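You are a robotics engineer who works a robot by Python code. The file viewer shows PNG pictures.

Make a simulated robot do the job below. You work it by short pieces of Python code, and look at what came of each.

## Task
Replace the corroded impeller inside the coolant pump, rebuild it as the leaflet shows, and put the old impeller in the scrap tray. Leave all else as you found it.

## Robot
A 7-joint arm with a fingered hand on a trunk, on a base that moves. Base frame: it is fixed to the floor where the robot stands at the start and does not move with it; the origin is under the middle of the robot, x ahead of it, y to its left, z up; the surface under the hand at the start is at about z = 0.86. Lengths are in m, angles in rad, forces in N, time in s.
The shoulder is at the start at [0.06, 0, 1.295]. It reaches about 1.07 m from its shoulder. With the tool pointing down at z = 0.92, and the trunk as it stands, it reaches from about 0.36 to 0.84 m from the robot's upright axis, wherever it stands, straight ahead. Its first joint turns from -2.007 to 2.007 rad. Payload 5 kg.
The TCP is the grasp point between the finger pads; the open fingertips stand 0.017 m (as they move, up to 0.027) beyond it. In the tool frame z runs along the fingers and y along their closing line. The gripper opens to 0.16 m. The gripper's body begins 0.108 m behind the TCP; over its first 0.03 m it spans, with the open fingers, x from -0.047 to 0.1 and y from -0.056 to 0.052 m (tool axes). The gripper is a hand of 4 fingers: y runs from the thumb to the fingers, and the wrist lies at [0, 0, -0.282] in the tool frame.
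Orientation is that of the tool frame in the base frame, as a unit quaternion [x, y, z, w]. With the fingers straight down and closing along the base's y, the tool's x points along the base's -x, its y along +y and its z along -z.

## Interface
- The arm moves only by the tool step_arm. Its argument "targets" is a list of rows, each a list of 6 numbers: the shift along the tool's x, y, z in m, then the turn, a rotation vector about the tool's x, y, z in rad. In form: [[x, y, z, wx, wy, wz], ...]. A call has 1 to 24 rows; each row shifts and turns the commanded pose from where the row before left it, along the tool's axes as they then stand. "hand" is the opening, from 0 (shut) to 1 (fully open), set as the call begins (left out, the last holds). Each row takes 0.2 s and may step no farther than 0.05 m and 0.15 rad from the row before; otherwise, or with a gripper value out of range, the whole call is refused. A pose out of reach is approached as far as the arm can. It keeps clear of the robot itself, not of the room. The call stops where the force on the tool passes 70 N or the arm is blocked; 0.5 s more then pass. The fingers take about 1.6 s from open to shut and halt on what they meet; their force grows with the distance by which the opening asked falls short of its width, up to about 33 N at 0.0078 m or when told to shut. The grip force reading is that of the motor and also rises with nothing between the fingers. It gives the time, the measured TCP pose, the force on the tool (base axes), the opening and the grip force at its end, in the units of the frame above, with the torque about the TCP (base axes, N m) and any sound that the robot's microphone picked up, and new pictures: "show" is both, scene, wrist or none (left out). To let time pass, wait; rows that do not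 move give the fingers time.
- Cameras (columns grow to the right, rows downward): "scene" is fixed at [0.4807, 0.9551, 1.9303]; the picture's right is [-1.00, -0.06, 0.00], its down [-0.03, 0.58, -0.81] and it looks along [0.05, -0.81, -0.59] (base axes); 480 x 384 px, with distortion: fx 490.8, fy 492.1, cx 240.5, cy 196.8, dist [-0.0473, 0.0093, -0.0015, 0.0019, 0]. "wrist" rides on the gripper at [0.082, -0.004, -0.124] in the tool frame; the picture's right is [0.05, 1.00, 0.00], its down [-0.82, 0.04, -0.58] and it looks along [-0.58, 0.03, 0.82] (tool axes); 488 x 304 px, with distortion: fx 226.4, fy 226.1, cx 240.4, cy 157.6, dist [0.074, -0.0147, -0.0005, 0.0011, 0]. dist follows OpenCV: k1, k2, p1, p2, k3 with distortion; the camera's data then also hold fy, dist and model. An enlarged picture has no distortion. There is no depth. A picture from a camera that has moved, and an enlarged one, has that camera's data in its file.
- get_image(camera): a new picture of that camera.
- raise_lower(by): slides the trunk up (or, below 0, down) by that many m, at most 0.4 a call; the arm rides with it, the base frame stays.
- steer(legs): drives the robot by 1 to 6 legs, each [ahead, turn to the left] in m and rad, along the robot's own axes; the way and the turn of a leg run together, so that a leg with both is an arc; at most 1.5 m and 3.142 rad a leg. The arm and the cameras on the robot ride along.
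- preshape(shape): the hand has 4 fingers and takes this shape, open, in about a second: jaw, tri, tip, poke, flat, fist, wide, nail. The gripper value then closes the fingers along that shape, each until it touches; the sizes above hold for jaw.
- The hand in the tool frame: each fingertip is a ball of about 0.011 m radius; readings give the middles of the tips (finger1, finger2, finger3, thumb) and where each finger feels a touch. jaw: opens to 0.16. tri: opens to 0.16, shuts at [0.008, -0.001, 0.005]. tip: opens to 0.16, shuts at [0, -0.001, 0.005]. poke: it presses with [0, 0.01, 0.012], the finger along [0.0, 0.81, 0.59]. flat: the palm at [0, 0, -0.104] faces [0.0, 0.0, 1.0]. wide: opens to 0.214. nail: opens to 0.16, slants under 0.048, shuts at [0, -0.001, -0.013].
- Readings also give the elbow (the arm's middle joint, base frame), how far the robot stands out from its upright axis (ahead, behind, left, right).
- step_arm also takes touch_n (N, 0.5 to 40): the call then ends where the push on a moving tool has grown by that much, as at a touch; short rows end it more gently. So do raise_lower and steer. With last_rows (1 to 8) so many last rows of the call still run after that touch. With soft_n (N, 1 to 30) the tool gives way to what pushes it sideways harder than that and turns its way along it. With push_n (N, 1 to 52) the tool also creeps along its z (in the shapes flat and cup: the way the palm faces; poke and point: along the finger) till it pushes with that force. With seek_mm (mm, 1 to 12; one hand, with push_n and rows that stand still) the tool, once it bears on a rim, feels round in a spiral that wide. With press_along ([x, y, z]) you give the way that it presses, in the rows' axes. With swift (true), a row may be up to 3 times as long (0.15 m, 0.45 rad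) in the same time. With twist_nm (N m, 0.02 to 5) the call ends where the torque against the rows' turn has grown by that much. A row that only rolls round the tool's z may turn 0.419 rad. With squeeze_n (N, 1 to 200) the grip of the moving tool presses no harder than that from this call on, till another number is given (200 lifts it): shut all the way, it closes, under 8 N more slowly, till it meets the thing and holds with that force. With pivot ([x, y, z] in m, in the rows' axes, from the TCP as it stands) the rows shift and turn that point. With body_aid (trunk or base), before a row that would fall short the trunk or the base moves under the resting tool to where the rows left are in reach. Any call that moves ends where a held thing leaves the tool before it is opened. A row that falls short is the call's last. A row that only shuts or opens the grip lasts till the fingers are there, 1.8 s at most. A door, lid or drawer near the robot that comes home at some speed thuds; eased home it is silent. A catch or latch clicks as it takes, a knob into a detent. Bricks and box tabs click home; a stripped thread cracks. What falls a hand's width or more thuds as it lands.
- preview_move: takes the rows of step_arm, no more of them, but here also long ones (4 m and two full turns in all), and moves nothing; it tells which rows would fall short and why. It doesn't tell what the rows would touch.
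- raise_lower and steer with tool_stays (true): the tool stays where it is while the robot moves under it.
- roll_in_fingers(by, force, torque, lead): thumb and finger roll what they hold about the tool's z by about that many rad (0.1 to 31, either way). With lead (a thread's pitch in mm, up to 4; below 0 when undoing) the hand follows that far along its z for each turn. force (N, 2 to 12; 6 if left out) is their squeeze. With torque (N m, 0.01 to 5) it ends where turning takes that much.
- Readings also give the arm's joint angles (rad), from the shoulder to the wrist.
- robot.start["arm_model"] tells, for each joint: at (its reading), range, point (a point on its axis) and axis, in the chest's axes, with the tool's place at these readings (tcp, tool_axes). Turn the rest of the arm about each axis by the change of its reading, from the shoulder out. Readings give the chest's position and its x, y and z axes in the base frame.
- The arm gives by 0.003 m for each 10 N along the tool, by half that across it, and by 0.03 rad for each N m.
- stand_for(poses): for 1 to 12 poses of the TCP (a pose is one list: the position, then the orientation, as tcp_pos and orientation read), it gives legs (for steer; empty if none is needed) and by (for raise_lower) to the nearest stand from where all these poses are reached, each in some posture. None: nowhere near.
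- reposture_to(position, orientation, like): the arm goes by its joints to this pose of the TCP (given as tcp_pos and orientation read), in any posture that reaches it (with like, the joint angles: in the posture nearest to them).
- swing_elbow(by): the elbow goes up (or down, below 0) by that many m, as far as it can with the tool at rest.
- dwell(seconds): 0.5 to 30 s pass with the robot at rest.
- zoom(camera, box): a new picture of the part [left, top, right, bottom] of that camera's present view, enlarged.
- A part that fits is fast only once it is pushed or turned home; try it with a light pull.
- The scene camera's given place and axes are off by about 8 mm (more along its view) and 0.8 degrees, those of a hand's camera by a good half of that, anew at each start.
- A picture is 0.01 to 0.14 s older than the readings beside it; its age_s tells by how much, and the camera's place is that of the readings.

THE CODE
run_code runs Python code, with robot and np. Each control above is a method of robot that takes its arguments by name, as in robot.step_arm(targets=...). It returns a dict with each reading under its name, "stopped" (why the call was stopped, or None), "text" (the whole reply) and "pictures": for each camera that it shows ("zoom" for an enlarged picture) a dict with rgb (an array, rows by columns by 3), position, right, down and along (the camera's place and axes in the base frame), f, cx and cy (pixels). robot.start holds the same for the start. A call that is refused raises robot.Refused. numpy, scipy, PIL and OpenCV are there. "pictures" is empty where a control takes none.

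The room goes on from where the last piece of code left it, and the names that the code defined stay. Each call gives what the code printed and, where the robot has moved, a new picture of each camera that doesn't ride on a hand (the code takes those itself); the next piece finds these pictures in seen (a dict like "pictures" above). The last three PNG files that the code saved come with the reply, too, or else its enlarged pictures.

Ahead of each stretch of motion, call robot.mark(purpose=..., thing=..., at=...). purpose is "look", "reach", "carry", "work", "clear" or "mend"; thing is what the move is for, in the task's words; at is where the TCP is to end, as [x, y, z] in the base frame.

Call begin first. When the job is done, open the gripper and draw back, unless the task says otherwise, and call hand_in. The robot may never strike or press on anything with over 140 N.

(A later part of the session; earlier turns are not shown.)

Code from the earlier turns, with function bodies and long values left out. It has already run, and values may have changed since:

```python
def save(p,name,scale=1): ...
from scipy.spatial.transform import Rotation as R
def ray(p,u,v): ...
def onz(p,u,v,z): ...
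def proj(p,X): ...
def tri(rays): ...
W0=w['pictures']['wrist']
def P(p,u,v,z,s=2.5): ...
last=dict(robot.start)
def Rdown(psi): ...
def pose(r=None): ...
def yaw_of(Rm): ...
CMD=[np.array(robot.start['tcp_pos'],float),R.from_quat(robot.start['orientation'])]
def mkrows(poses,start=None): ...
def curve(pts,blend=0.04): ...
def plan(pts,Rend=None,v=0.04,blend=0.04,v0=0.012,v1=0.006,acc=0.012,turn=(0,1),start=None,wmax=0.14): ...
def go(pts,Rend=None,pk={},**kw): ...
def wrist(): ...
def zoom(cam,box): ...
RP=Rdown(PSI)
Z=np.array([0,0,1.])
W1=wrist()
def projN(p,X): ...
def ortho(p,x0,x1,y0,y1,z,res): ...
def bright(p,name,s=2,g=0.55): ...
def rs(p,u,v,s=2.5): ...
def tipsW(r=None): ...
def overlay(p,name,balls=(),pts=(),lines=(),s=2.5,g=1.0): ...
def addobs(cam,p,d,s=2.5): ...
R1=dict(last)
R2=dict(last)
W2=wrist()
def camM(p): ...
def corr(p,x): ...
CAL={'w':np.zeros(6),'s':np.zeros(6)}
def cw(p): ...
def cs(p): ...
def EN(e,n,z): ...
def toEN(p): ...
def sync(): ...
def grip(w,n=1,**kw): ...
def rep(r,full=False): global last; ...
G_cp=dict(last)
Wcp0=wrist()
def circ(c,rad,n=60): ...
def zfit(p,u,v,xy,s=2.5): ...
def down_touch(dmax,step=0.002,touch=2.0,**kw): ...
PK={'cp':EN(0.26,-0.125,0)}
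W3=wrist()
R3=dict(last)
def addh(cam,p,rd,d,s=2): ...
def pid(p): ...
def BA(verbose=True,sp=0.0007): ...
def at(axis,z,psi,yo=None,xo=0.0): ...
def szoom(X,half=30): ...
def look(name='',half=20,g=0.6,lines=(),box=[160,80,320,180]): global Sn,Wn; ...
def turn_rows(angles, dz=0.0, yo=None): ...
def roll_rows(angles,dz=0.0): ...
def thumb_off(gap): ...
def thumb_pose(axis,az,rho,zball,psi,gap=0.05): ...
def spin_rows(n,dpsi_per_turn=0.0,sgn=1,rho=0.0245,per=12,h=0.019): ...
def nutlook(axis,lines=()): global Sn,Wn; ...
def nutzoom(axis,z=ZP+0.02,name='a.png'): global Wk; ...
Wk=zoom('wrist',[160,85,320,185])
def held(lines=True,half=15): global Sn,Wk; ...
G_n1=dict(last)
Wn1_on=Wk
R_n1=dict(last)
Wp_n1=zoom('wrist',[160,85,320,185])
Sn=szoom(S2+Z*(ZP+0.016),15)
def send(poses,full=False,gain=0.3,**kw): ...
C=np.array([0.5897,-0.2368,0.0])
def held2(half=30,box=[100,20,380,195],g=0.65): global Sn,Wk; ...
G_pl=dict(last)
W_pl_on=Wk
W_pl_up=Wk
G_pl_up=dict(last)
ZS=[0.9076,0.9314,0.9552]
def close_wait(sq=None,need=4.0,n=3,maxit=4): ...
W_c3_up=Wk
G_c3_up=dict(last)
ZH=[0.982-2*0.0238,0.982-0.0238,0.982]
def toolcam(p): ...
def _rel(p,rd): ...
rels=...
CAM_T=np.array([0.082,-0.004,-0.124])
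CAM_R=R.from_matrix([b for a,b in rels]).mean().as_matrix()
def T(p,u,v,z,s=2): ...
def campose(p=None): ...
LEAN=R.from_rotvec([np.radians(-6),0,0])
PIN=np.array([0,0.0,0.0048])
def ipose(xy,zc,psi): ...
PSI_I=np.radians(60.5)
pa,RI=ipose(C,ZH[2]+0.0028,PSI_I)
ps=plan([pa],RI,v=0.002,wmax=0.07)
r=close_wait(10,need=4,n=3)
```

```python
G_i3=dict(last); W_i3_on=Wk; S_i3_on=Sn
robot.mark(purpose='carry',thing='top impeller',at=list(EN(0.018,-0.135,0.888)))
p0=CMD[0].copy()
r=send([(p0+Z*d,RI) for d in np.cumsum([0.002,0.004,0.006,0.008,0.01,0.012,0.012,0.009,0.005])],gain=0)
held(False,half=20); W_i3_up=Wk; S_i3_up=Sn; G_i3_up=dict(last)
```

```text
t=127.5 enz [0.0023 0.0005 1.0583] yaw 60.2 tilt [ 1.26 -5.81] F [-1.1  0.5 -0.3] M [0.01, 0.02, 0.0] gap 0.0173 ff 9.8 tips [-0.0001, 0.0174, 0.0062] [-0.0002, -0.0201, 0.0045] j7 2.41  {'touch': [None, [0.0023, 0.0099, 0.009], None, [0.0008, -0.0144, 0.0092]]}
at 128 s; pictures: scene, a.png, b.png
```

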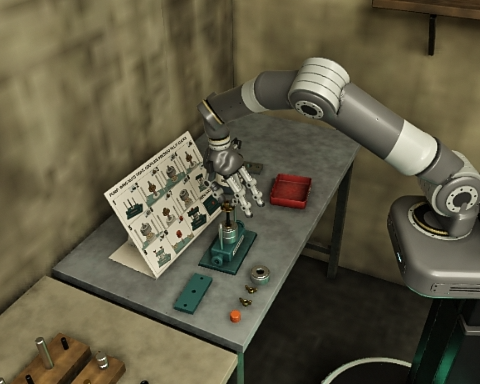

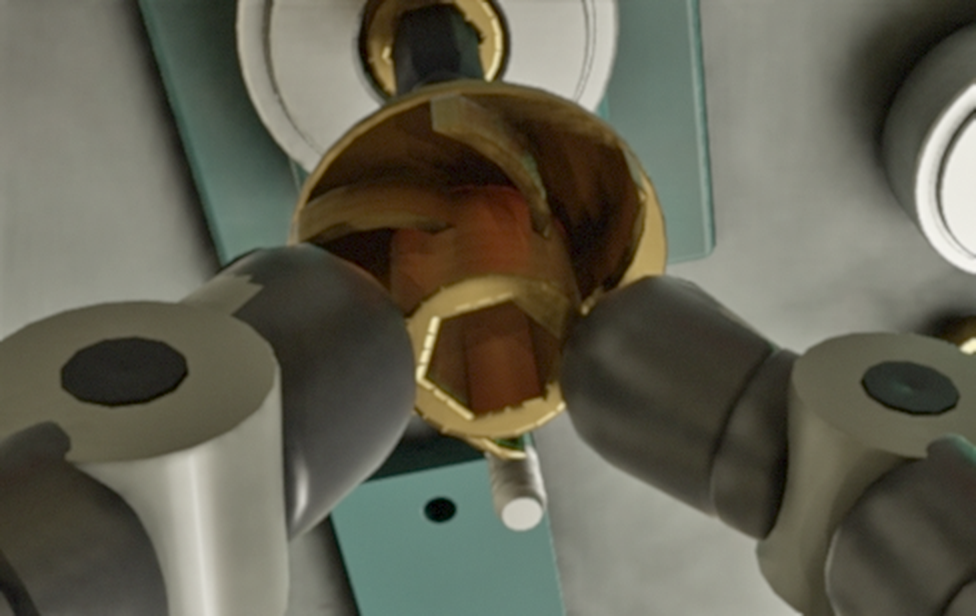

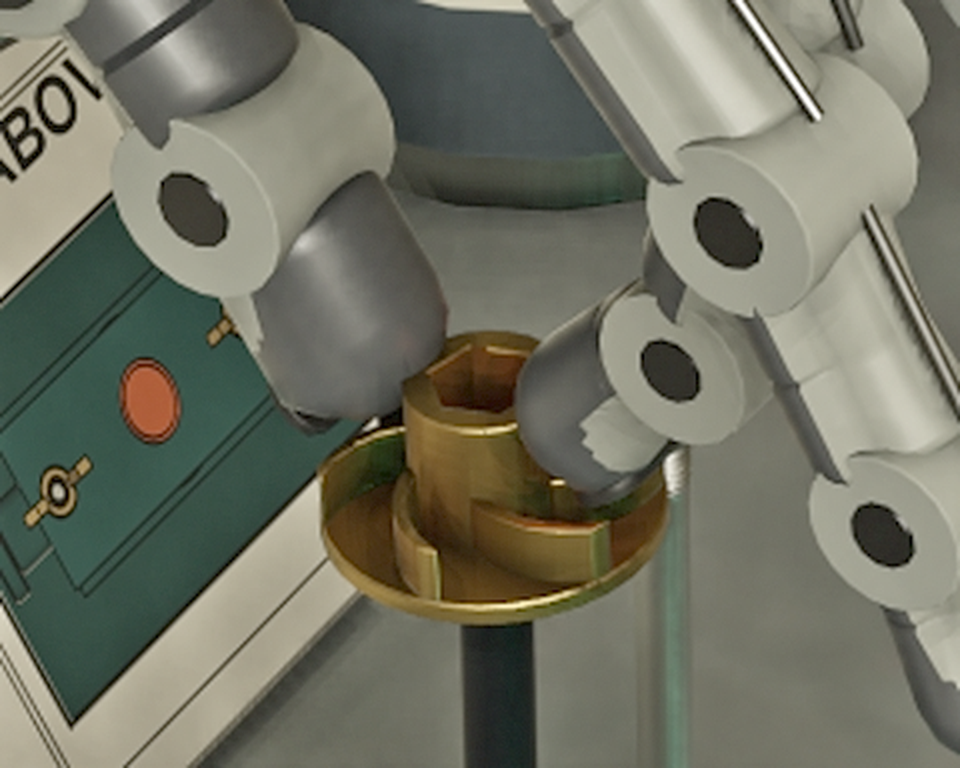

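```python
PK['i3']=EN(0.017,-0.135,0)
pa,_=ipose(PK['i3'],0.8852,PSI_I)
r=go([EN(0.005,-0.05,1.06),pa*[1,1,0]+Z*1.02,pa],RI,pk=dict(blend=[0.03,0.06],v1=0.003,acc=0.010),gain=0)
held(False,half=20); Wa=Wk; R_i3=dict(last); CMD_i3=(CMD[0].copy(),CMD[1])
```

```text
t=129.8 enz [ 0.0177 -0.134   0.8912] yaw 60.2 tilt [ 1.26 -5.97] F [-0.9 -0.8  0.3] M [-0.01, -0.02, 0.02] gap 0.0171 ff 10.0 tips [-0.0003, 0.0173, 0.0061] [-0.0002, -0.0201, 0.0045] j7 2.29  {'touch': [None, [0.0018, 0.0104, 0.008], None, [0.0021, -0.0141, 0.0113]]}
at 130 s; pictures: scene, a.png, b.png
```

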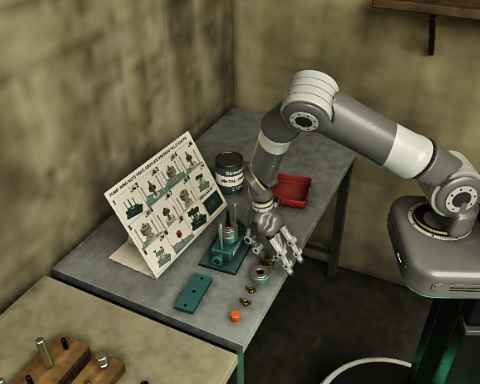

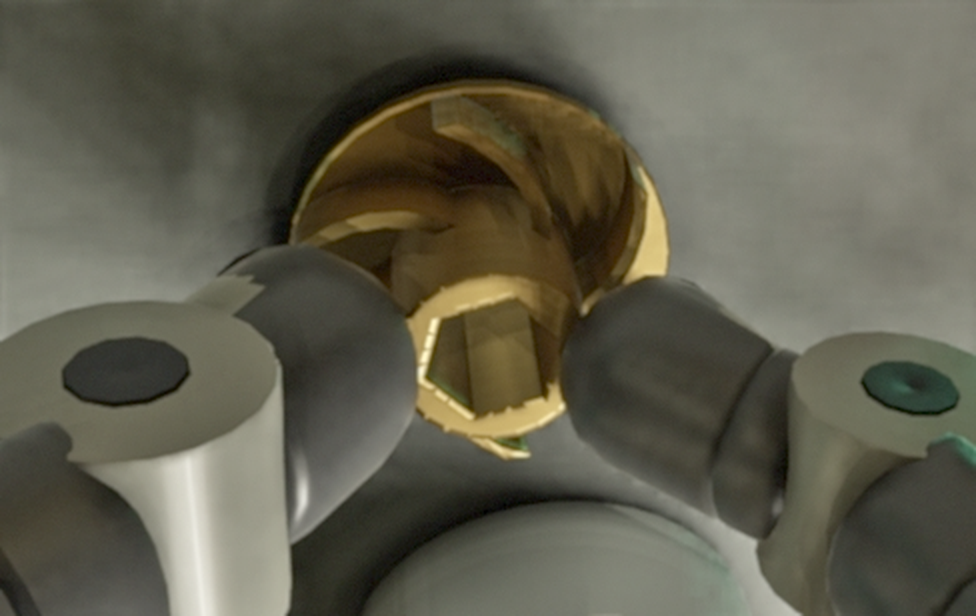

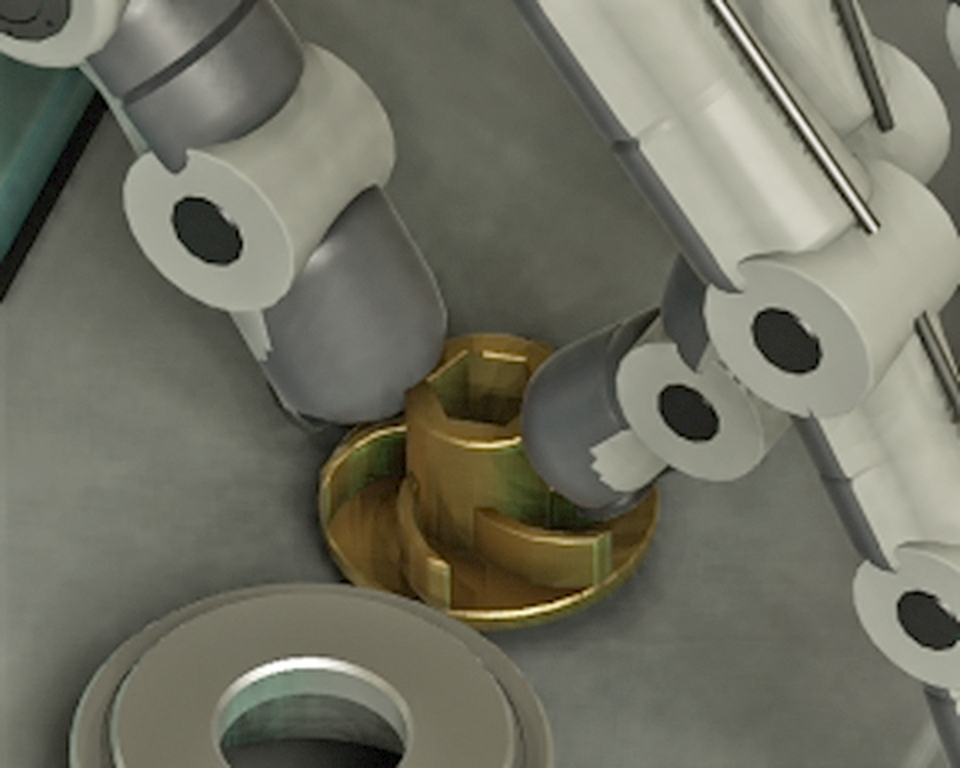

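```python
robot.mark(purpose='clear',thing='top impeller',at=list(CMD[0]+Z*0.08))
r=grip(0.04,2)
Wp_i3=zoom('wrist',[160,85,320,185]); bright(Wp_i3,'c.png',2,0.6); R_i3r=dict(last)
robot.mark(purpose='reach',thing='middle casing',at=list(EN(0,0,ZS[1]+0.0212)))
p0=CMD[0].copy()
r=go([p0+Z*0.14,EN(0.003,-0.035,1.055),EN(0,0,1.048)],RP,pk=dict(blend=[0.07,0.04],turn=(0.2,1)))
r=rep(robot.preshape(shape='jaw'))
S10=zoom('scene',[210,205,250,237])
r=go([EN(0,0,ZS[1]+0.0212)],RP,hand=0.072/0.16,squeeze_n=200,pk=dict(v=0.022,v0=0.008,v1=0.004))
r=close_wait(14,need=8,n=4)
print(r['fingertips'])
held2(); G_c2=dict(last); W_c2_on=Wk
```

```text
t=131.3 enz [ 0.0176 -0.134   0.8896] yaw 60.2 tilt [ 1.26 -5.97] F [-0.3 -0.   1.2] M [-0.01, 0.0, 0.03] gap 0.0402 ff 0.0 tips [0.0, 0.0301, 0.0054] [-0.0001, -0.0333, 0.0034] j7 2.29  {}
t=133.6 enz [-0.0001  0.0007  1.0483] yaw 72.4 tilt [-0.09 -0.07] F [-0.3 -1.  -0.3] M [0.04, 0.0, 0.02] gap 0.0401 ff 0.1 tips [0.0, 0.0301, 0.0054] [-0.0001, -0.0333, 0.0034] j7 2.26  {}
t=134.5 enz [0.0003 0.0004 1.0485] yaw 72.6 tilt [-0.07  0.09] F [ 0.5 -0.3 -0.1] M [-0.04, -0.02, -0.01] gap 0.1588 ff 0.0 tips [-0.0007, 0.0869, 0.0073] [0.0002, -0.0905, 0.005] j7 2.26  {}
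t=136.2 enz [0.0007 0.0002 0.952 ] yaw 72.6 tilt [0. 0.] F [-0.4 -0.9  0.7] M [0.01, -0.01, -0.01] gap 0.0769 ff 6.6 tips [-0.0003, 0.0459, 0.0058] [0.0, -0.054, 0.0041] j7 2.23  {}
t=138.1 enz [-0.0001  0.      0.953 ] yaw 72.6 tilt [-0.07  0.09] F [ 0.1 -0.3  0.2] M [-0.02, 0.0, -0.03] gap 0.0493 ff 8.1 tips [0.0003, 0.0404, 0.0052] [-0.0001, -0.0437, 0.0046] j7 2.23  {'touch': [[0.0215, 0.0181, 0.0058], None, [-0.0216, 0.0192, 0.0056], None]}
[[0.0304, 0.0237, 0.0053], [0.0003, 0.0404, 0.0052], [-0.0302, 0.0251, 0.0056], [-0.0001, -0.0437, 0.0046]]
at 138 s; pictures: scene, c.png, a.png, b.png
```

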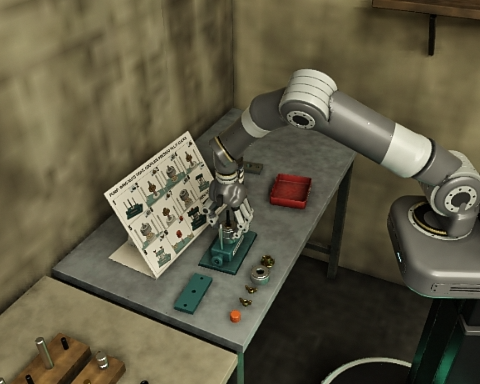

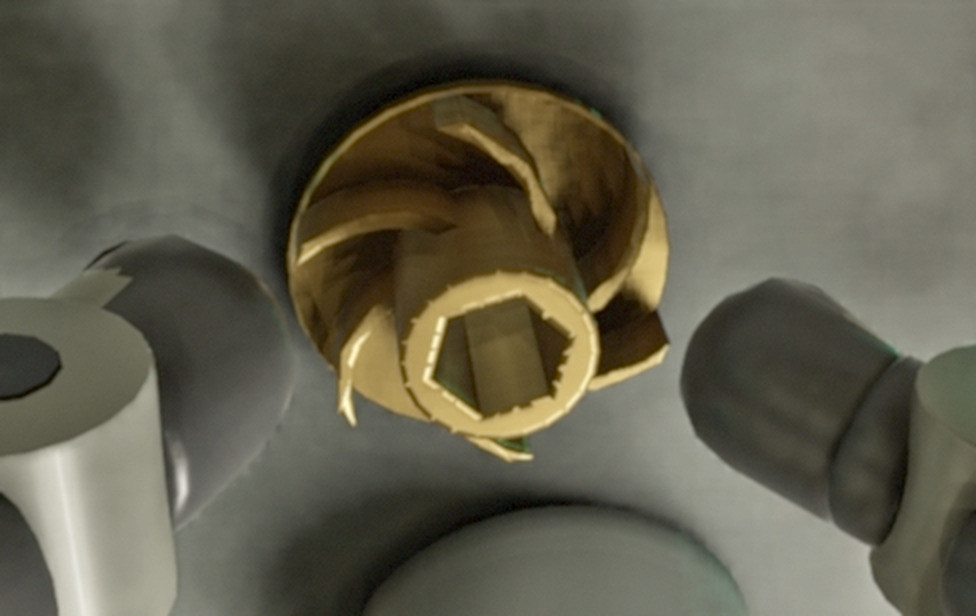

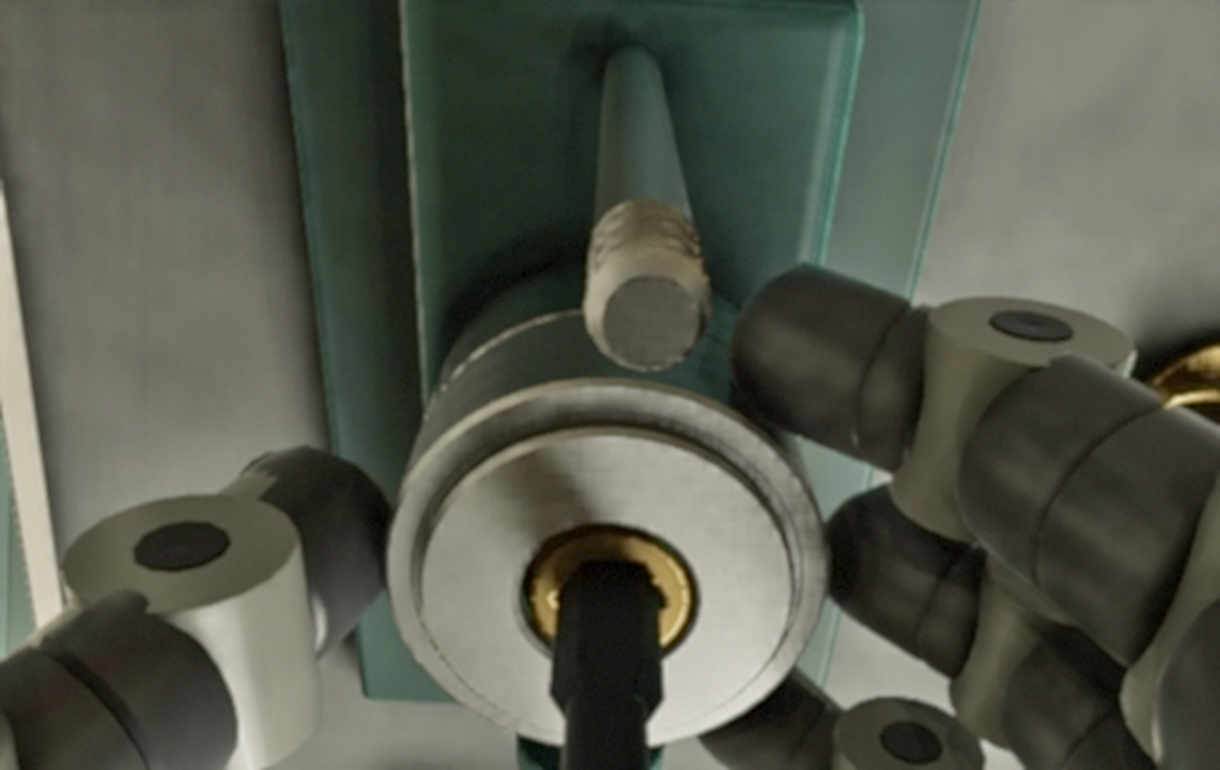

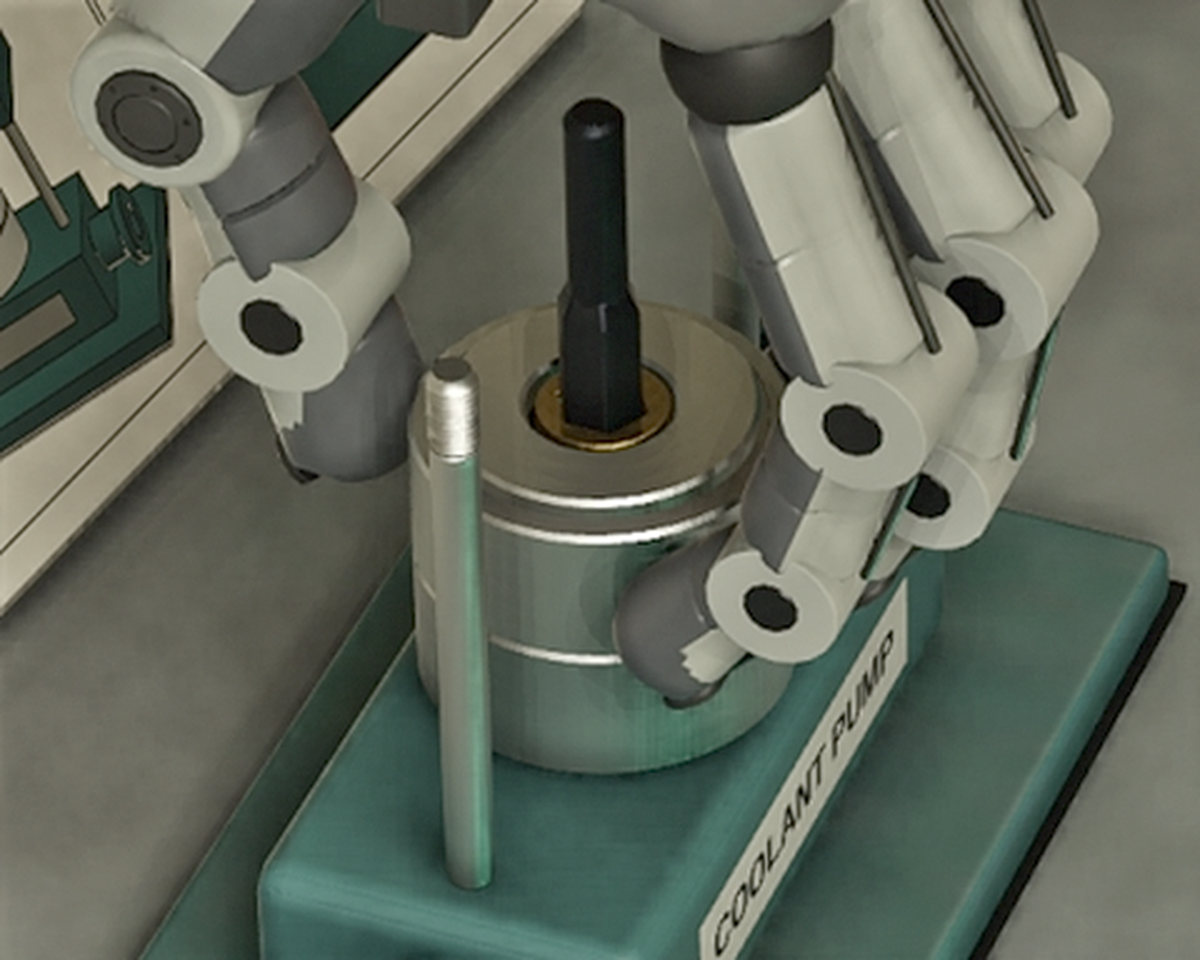

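```python
def close_wait(sq=None,need=4.0,n=3,maxit=4):
    kw={} if sq is None else dict(squeeze_n=sq)
    for i in range(maxit):
        r=grip(0,n if i==0 else 2,**kw); t=r.get('touch') or [None]*4
        if r['finger_force']>=need and t[1] and t[3]: return r
    raise RuntimeError('no grip')
r=close_wait(need=11,n=2); G_c2=dict(last)
PK['c2']=EN(-0.052,-0.135,0)
robot.mark(purpose='carry',thing='middle casing',at=list(PK['c2']+Z*0.8805))
p0=CMD[0].copy()
r=go([EN(0,0,1.072),PK['c2']+Z*1.055,PK['c2']+Z*0.8805],RP,pk=dict(blend=[0.022,0.07],v0=0.003,v1=0.003,acc=0.007))
R_c2=dict(last); CMD_c2=CMD[0].copy()
if r['ft_force'][2]<4 and not r['stopped']:
    robot.mark(purpose='clear',thing='middle casing',at=list(CMD[0]+Z*0.08))
    r=grip(0.074,2)
held2(); Wp_c2=Wk
S11=zoom('scene',[210,210,250,242]); bright(S11,'c.png',2.5,0.7)
```

```text
t=138.6 enz [ 0.0013 -0.0006  0.9526] yaw 72.6 tilt [-0.07  0.09] F [0.2 0.6 0. ] M [0.04, 0.0, 0.02] gap 0.0465 ff 14.4 tips [-0.0007, 0.0382, 0.0058] [-0.0001, -0.0399, 0.004] j7 2.23  {'touch': [[0.0233, 0.0183, 0.0063], [-0.0006, 0.0303, 0.0059], [-0.0225, 0.0179, 0.0054], [-0.0006, -0.0296, 0.0036]]}
t=142.3 enz [-0.0514 -0.135   0.8812] yaw 72.4 tilt [-0.07  0.09] F [-0.7 -0.9 -1.7] M [-0.01, 0.03, 0.0] gap 0.0457 ff 14.0 tips [-0.0007, 0.0382, 0.0058] [-0.0001, -0.0399, 0.004] j7 1.92  {'touch': [[0.0231, 0.0179, 0.0066], [0.0004, 0.0304, 0.0058], [-0.022, 0.0183, 0.006], [-0.0005, -0.0295, 0.0037]]}
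t=143.6 enz [-0.0515 -0.1348  0.881 ] yaw 72.4 tilt [-0.07  0.09] F [ 0.2  0.1 -0.9] M [0.05, -0.01, 0.0] gap 0.0747 ff 0.1 tips [-0.0002, 0.0475, 0.0067] [0.0002, -0.0501, 0.0042] j7 1.92  {}
at 144 s; pictures: scene, a.png, b.png, c.png
```

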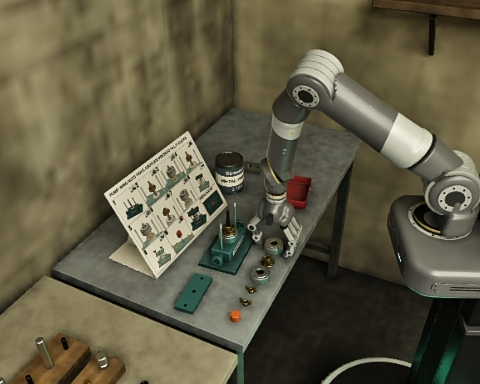

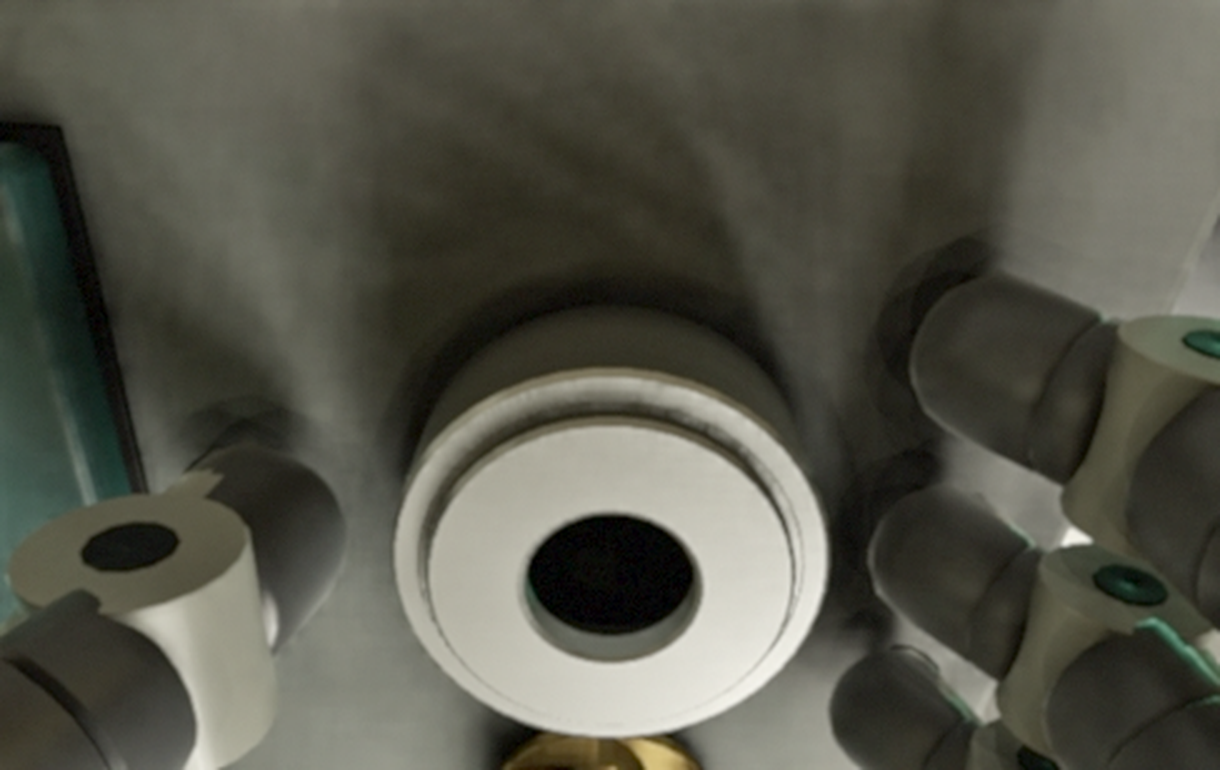

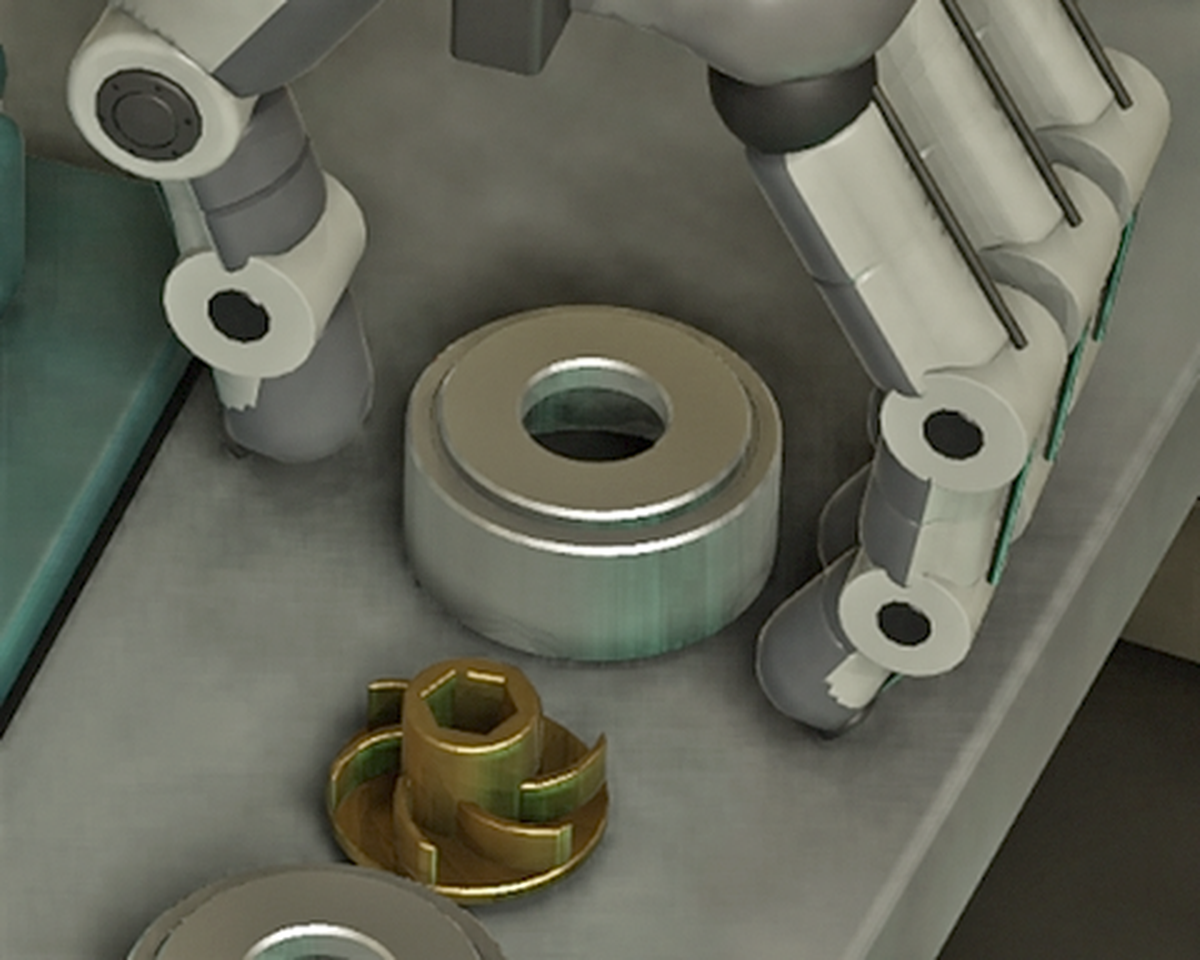

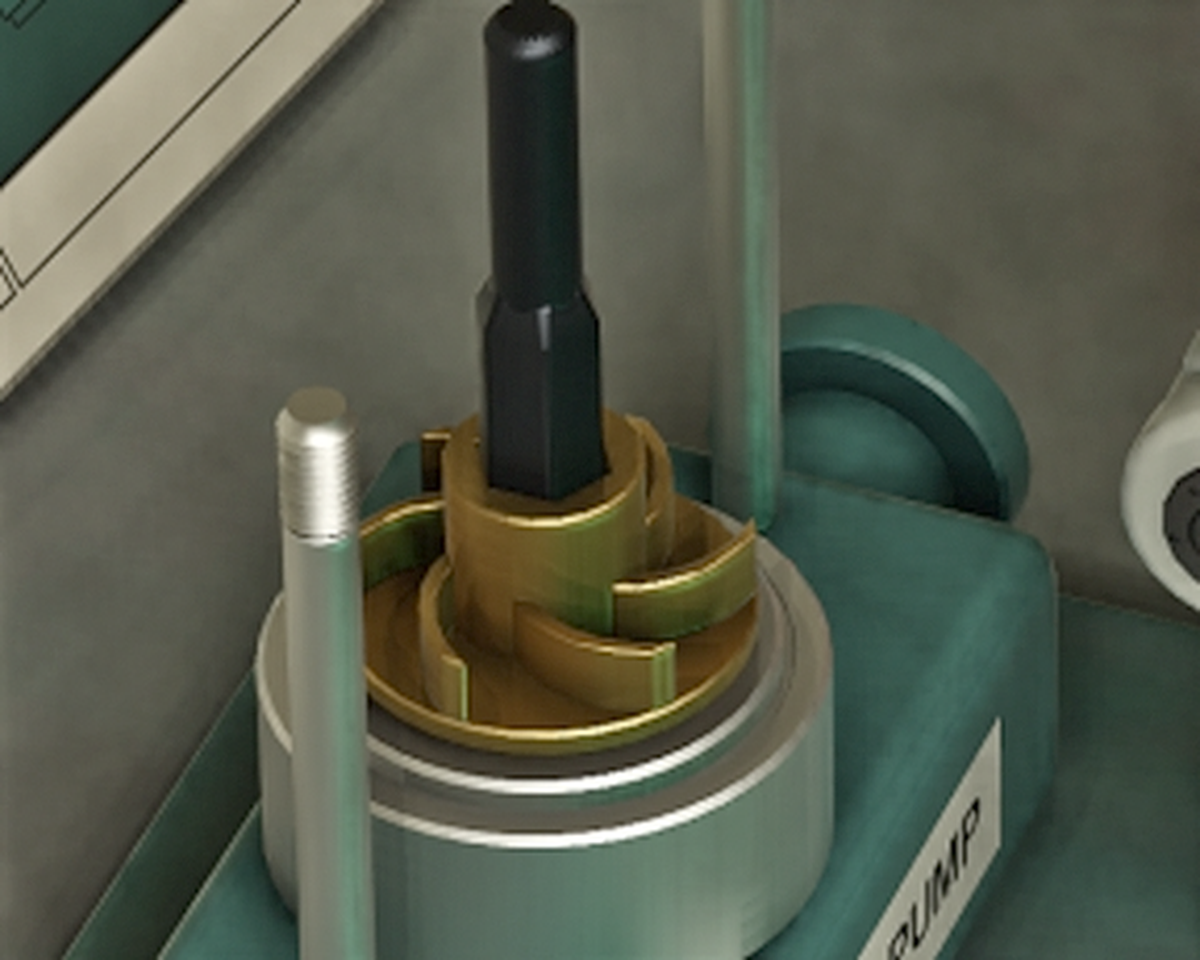

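```python
LEAN=R.from_rotvec([np.radians(-4.8),0,0])
pa,RI=ipose(C,ZH[1]+0.0036,PSI_I)
robot.mark(purpose='reach',thing='middle impeller',at=list(pa))
CMD[0]=CMD[0]+0.3*(pose()[0]-CMD[0]); p0=CMD[0].copy()
r=go([p0+Z*0.15,EN(-0.012,-0.035,1.055),pa*[1,1,0]+Z*1.045],RI,pk=dict(blend=[0.07,0.04],turn=(0.3,1)))
r=rep(robot.preshape(shape='tip'))
r=go([pa],RI,hand=0.034/0.16,squeeze_n=200,pk=dict(v=0.016,v0=0.008,v1=0.004))
held(False); print('cam-derived',toEN(campose(Wk)[0]),'cmd',toEN(CMD[0]),'want',toEN(pa))
```

```text
t=146.0 enz [0.0014 0.0026 1.0444] yaw 60.2 tilt [ 0.9  -4.91] F [-0.6 -0.8  0.7] M [0.0, 0.01, -0.01] gap 0.0741 ff 0.1 tips [-0.0002, 0.0475, 0.0067] [0.0002, -0.0501, 0.0042] j7 2.42  {}
t=146.9 enz [0.0004 0.0007 1.0451] yaw 60.3 tilt [ 0.91 -4.74] F [ 0.4 -0.2  0.2] M [-0.01, -0.01, 0.02] gap 0.1598 ff 0.1 tips [-0.0001, 0.0913, 0.0071] [0.0001, -0.091, 0.0055] j7 2.42  {}
t=148.6 enz [-0.0003  0.0005  0.9677] yaw 60.3 tilt [ 0.91 -4.74] F [-0.6  1.4  0.6] M [-0.01, 0.03, -0.02] gap 0.0633 ff 0.0 tips [0.0002, 0.0336, 0.0058] [-0.0002, -0.0531, 0.0039] j7 2.41  {}
cam-derived [0.0008 0.0001 0.9682] cmd [-0.0001  0.0004  0.9669] want [-0.0001  0.0004  0.9666]
at 149 s; pictures: scene, a.png, b.png
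```

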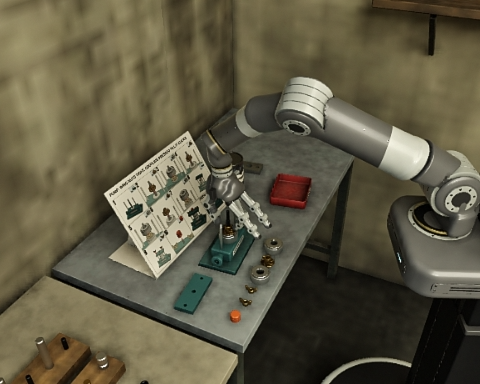

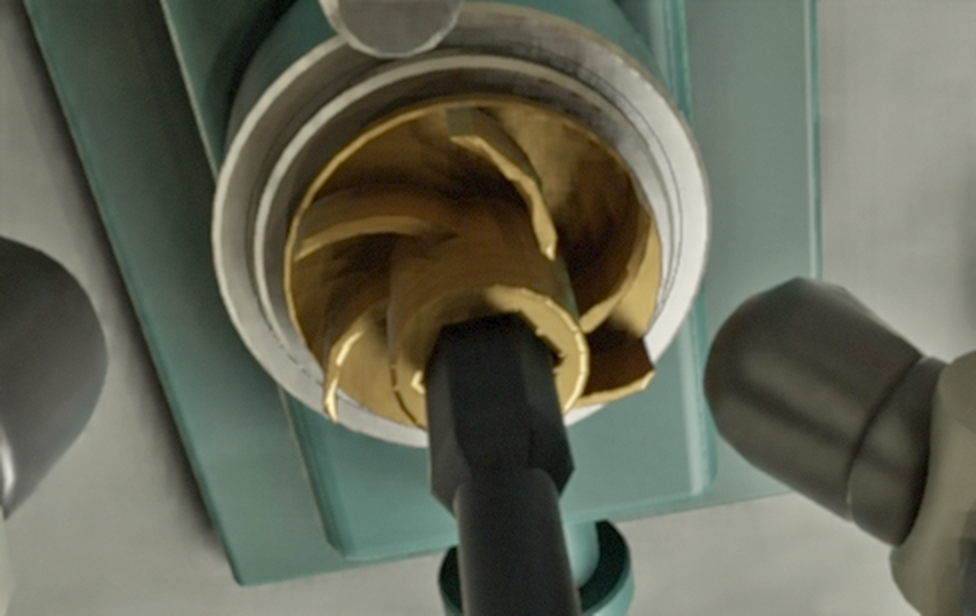

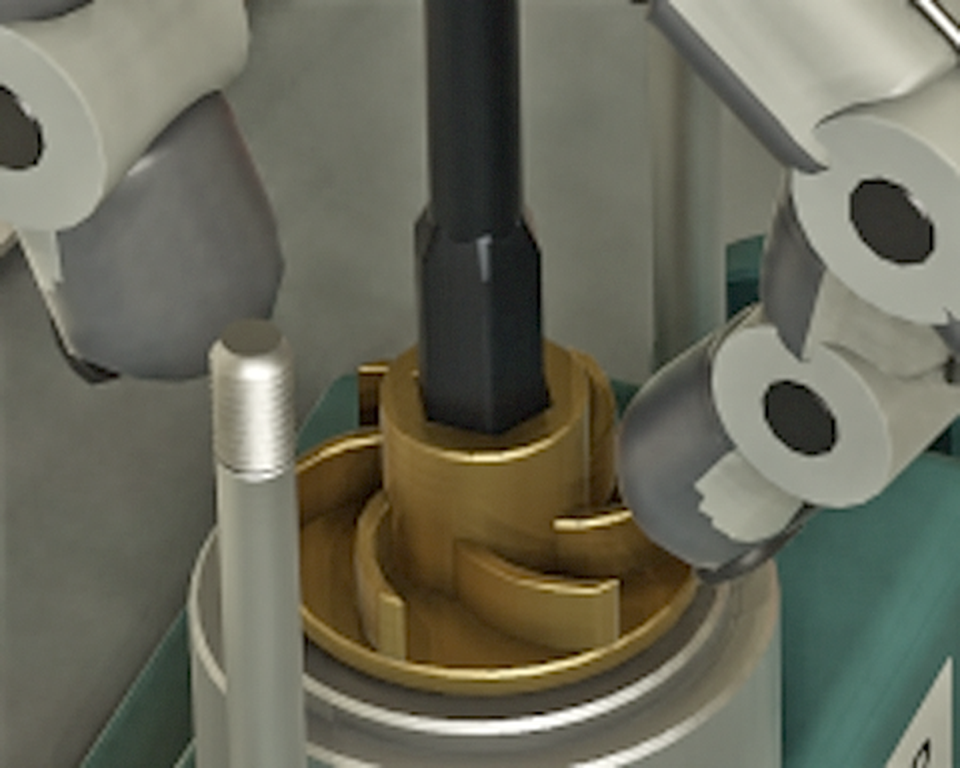

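```python
r=close_wait(10,need=6,n=4)
held(False); G_i2=dict(last); W_i2_on=Wk
```

```text
t=151.0 enz [-0.0002  0.0006  0.968 ] yaw 60.3 tilt [ 0.99 -4.67] F [ 0.2 -0.2  0.9] M [-0.01, -0.02, -0.03] gap 0.0174 ff 10.3 tips [-0.0002, 0.0169, 0.0053] [0.0003, -0.0201, 0.0041] j7 2.41  {'touch': [None, [0.002, 0.0101, 0.0084], None, [-0.0017, -0.0132, 0.0102]]}
at 151 s; pictures: scene, a.png, b.png
```

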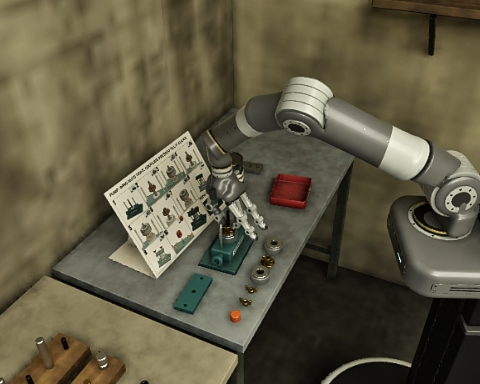

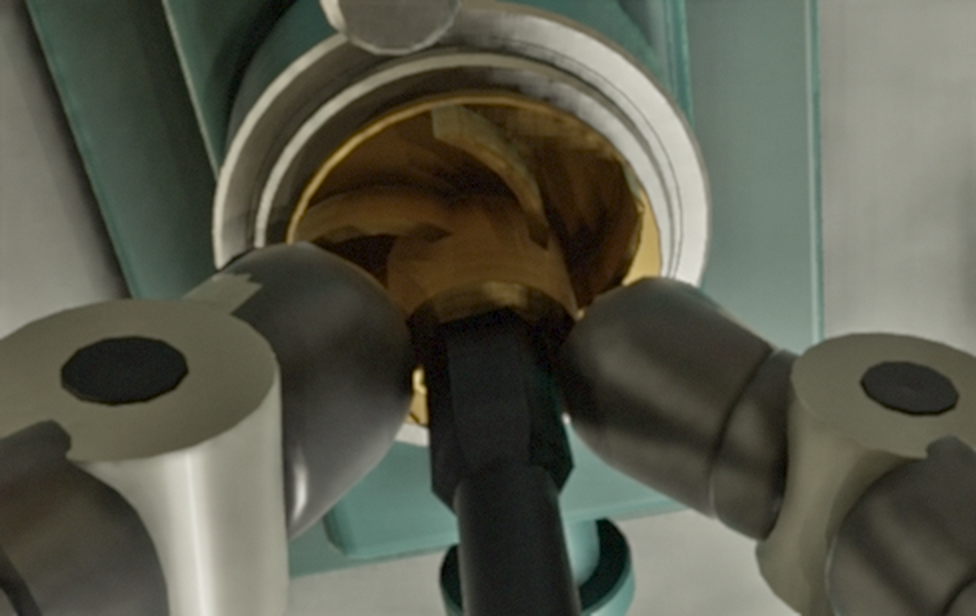

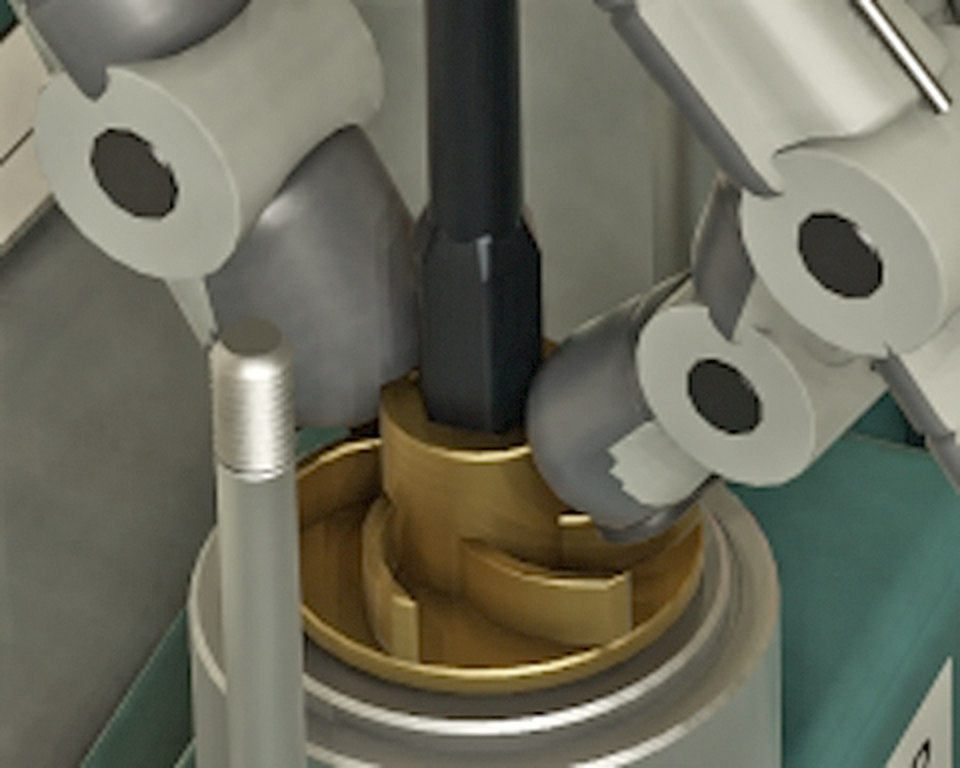

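```python
PK['i2']=EN(-0.12,-0.135,0)
robot.mark(purpose='carry',thing='middle impeller',at=list(PK['i2']+Z*0.889))
p0=CMD[0].copy()
r=send([(p0+Z*d,RI) for d in np.cumsum([0.002,0.004,0.005,0.006,0.007,0.009,0.012,0.014,0.014,0.012,0.007])],gain=0)
held(False,half=20); W_i2_up=Wk; G_i2_up=dict(last)
S12=zoom('scene',[210,215,250,247]); bright(S12,'c.png',2.5,0.7)
```

```text
t=153.6 enz [ 0.     -0.0002  1.0424] yaw 60.2 tilt [ 0.91 -4.75] F [-0.3 -0.1  0. ] M [0.0, 0.04, -0.02] gap 0.0003 ff 4.8 tips [0.0006, 0.0086, 0.0063] [-0.0004, -0.012, 0.0046] j7 2.42 STOP:stopped in row 11: the held thing left the tool; the commanded pose is now the measured one {'stopped in row 11': 'the held thing left the tool; the commanded pose is now the measured one'}
   >> stopped in row 11: the held thing left the tool; the commanded pose is now the measured one
at 154 s; pictures: scene, a.png, b.png, c.png
```

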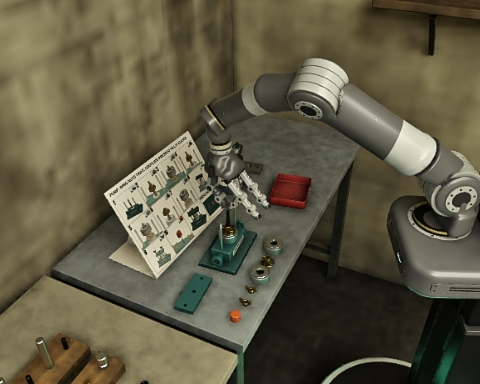

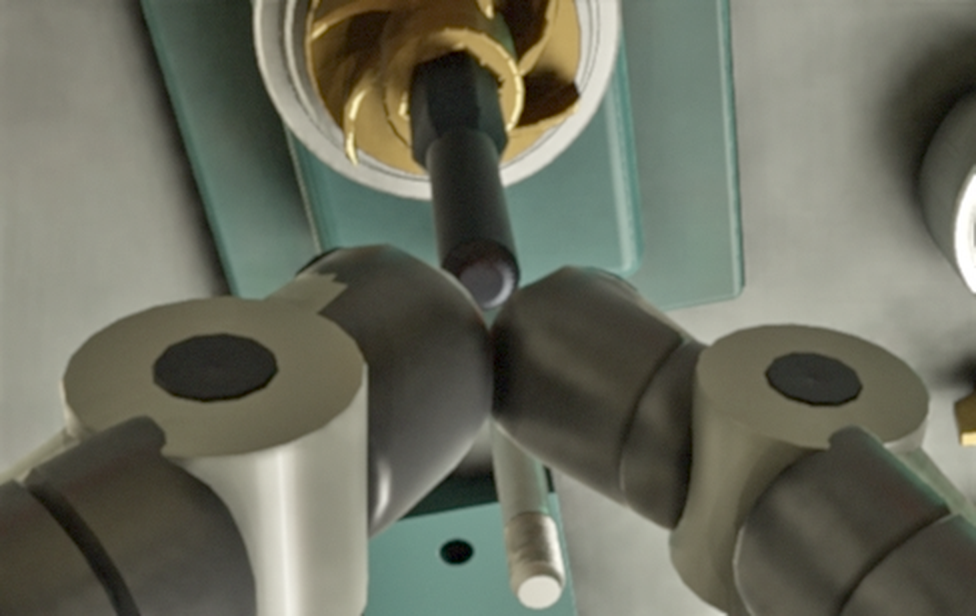

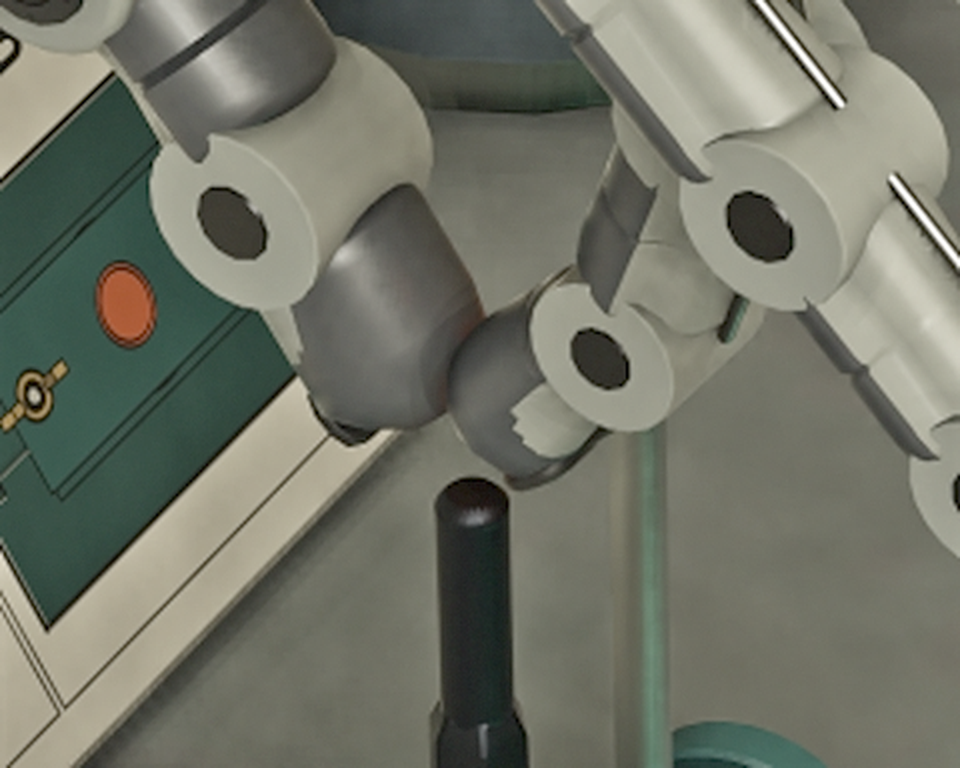

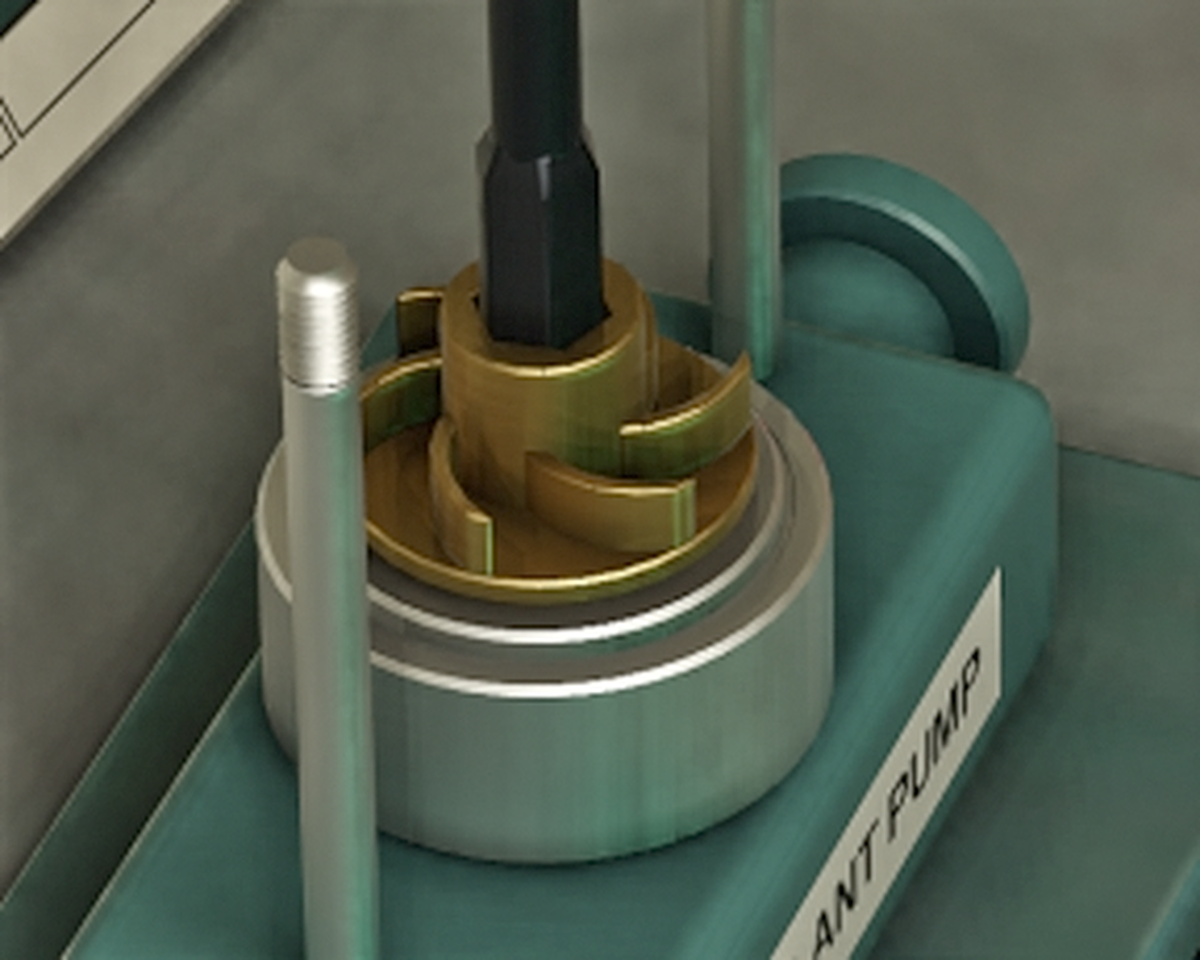

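```python
robot.mark(purpose='mend',thing='middle impeller',at=list(EN(0,0,0.955)))
r=rep(robot.preshape(shape='nail')); print(r['fingertips'])
CMD[0]=0.5*(pose()[0]+campose()[0])
r=go([EN(0,0,0.972)],RP,hand=0.034/0.16,squeeze_n=200,pk=dict(v=0.010,v0=0.007,v1=0.004))
print(r['fingertips'])
if abs(r['finger_gap']-0.034)>0.003: r=grip(0.034,2); print(r['fingertips'])
Wk=zoom('wrist',[150,85,330,197]); bright(Wk,'a.png',2.5,0.6)
Sn=szoom(pose()[0]-Z*0.005,22); overlay(cs(Sn),'b.png',[(tipsW()[1],0.0098),(tipsW()[3],0.0128)],s=2.5,g=0.6)
```

```text
t=154.5 enz [ 0.0004 -0.0002  1.0425] yaw 60.3 tilt [ 0.99 -4.67] F [-0.4 -0.2 -0.2] M [0.03, -0.02, 0.02] gap 0.1596 ff 0.0 tips [-0.0001, 0.0861, 0.0083] [-0.0002, -0.085, 0.0079] j7 2.42  {}
[[0.0295, 0.12, -0.0112], [-0.0001, 0.0861, 0.0083], [-0.0299, 0.1175, -0.009], [-0.0002, -0.085, 0.0079]]
t=156.6 enz [ 0.0002 -0.0006  0.9715] yaw 72.2 tilt [0.12 0.23] F [-0.6  0.5 -0.8] M [-0.01, 0.04, -0.05] gap 0.0472 ff 0.0 tips [0.0006, 0.029, -0.0117] [-0.0003, -0.0367, -0.0099] j7 2.24  {}
[[0.0295, 0.12, -0.0112], [0.0006, 0.029, -0.0117], [-0.03, 0.1196, -0.0098], [-0.0003, -0.0367, -0.0099]]
t=157.6 enz [ 0.0001 -0.0003  0.9711] yaw 72.2 tilt [0.14 0.39] F [0.1 0.2 0. ] M [0.01, 0.03, -0.01] gap 0.034 ff 0.0 tips [0.0001, 0.0278, -0.0118] [0.0002, -0.0299, -0.0129] j7 2.24  {}
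[[0.0307, 0.1215, -0.0114], [0.0001, 0.0278, -0.0118], [-0.0298, 0.1243, -0.0155], [0.0002, -0.0299, -0.0129]]
at 158 s; pictures: scene, a.png, b.png
```

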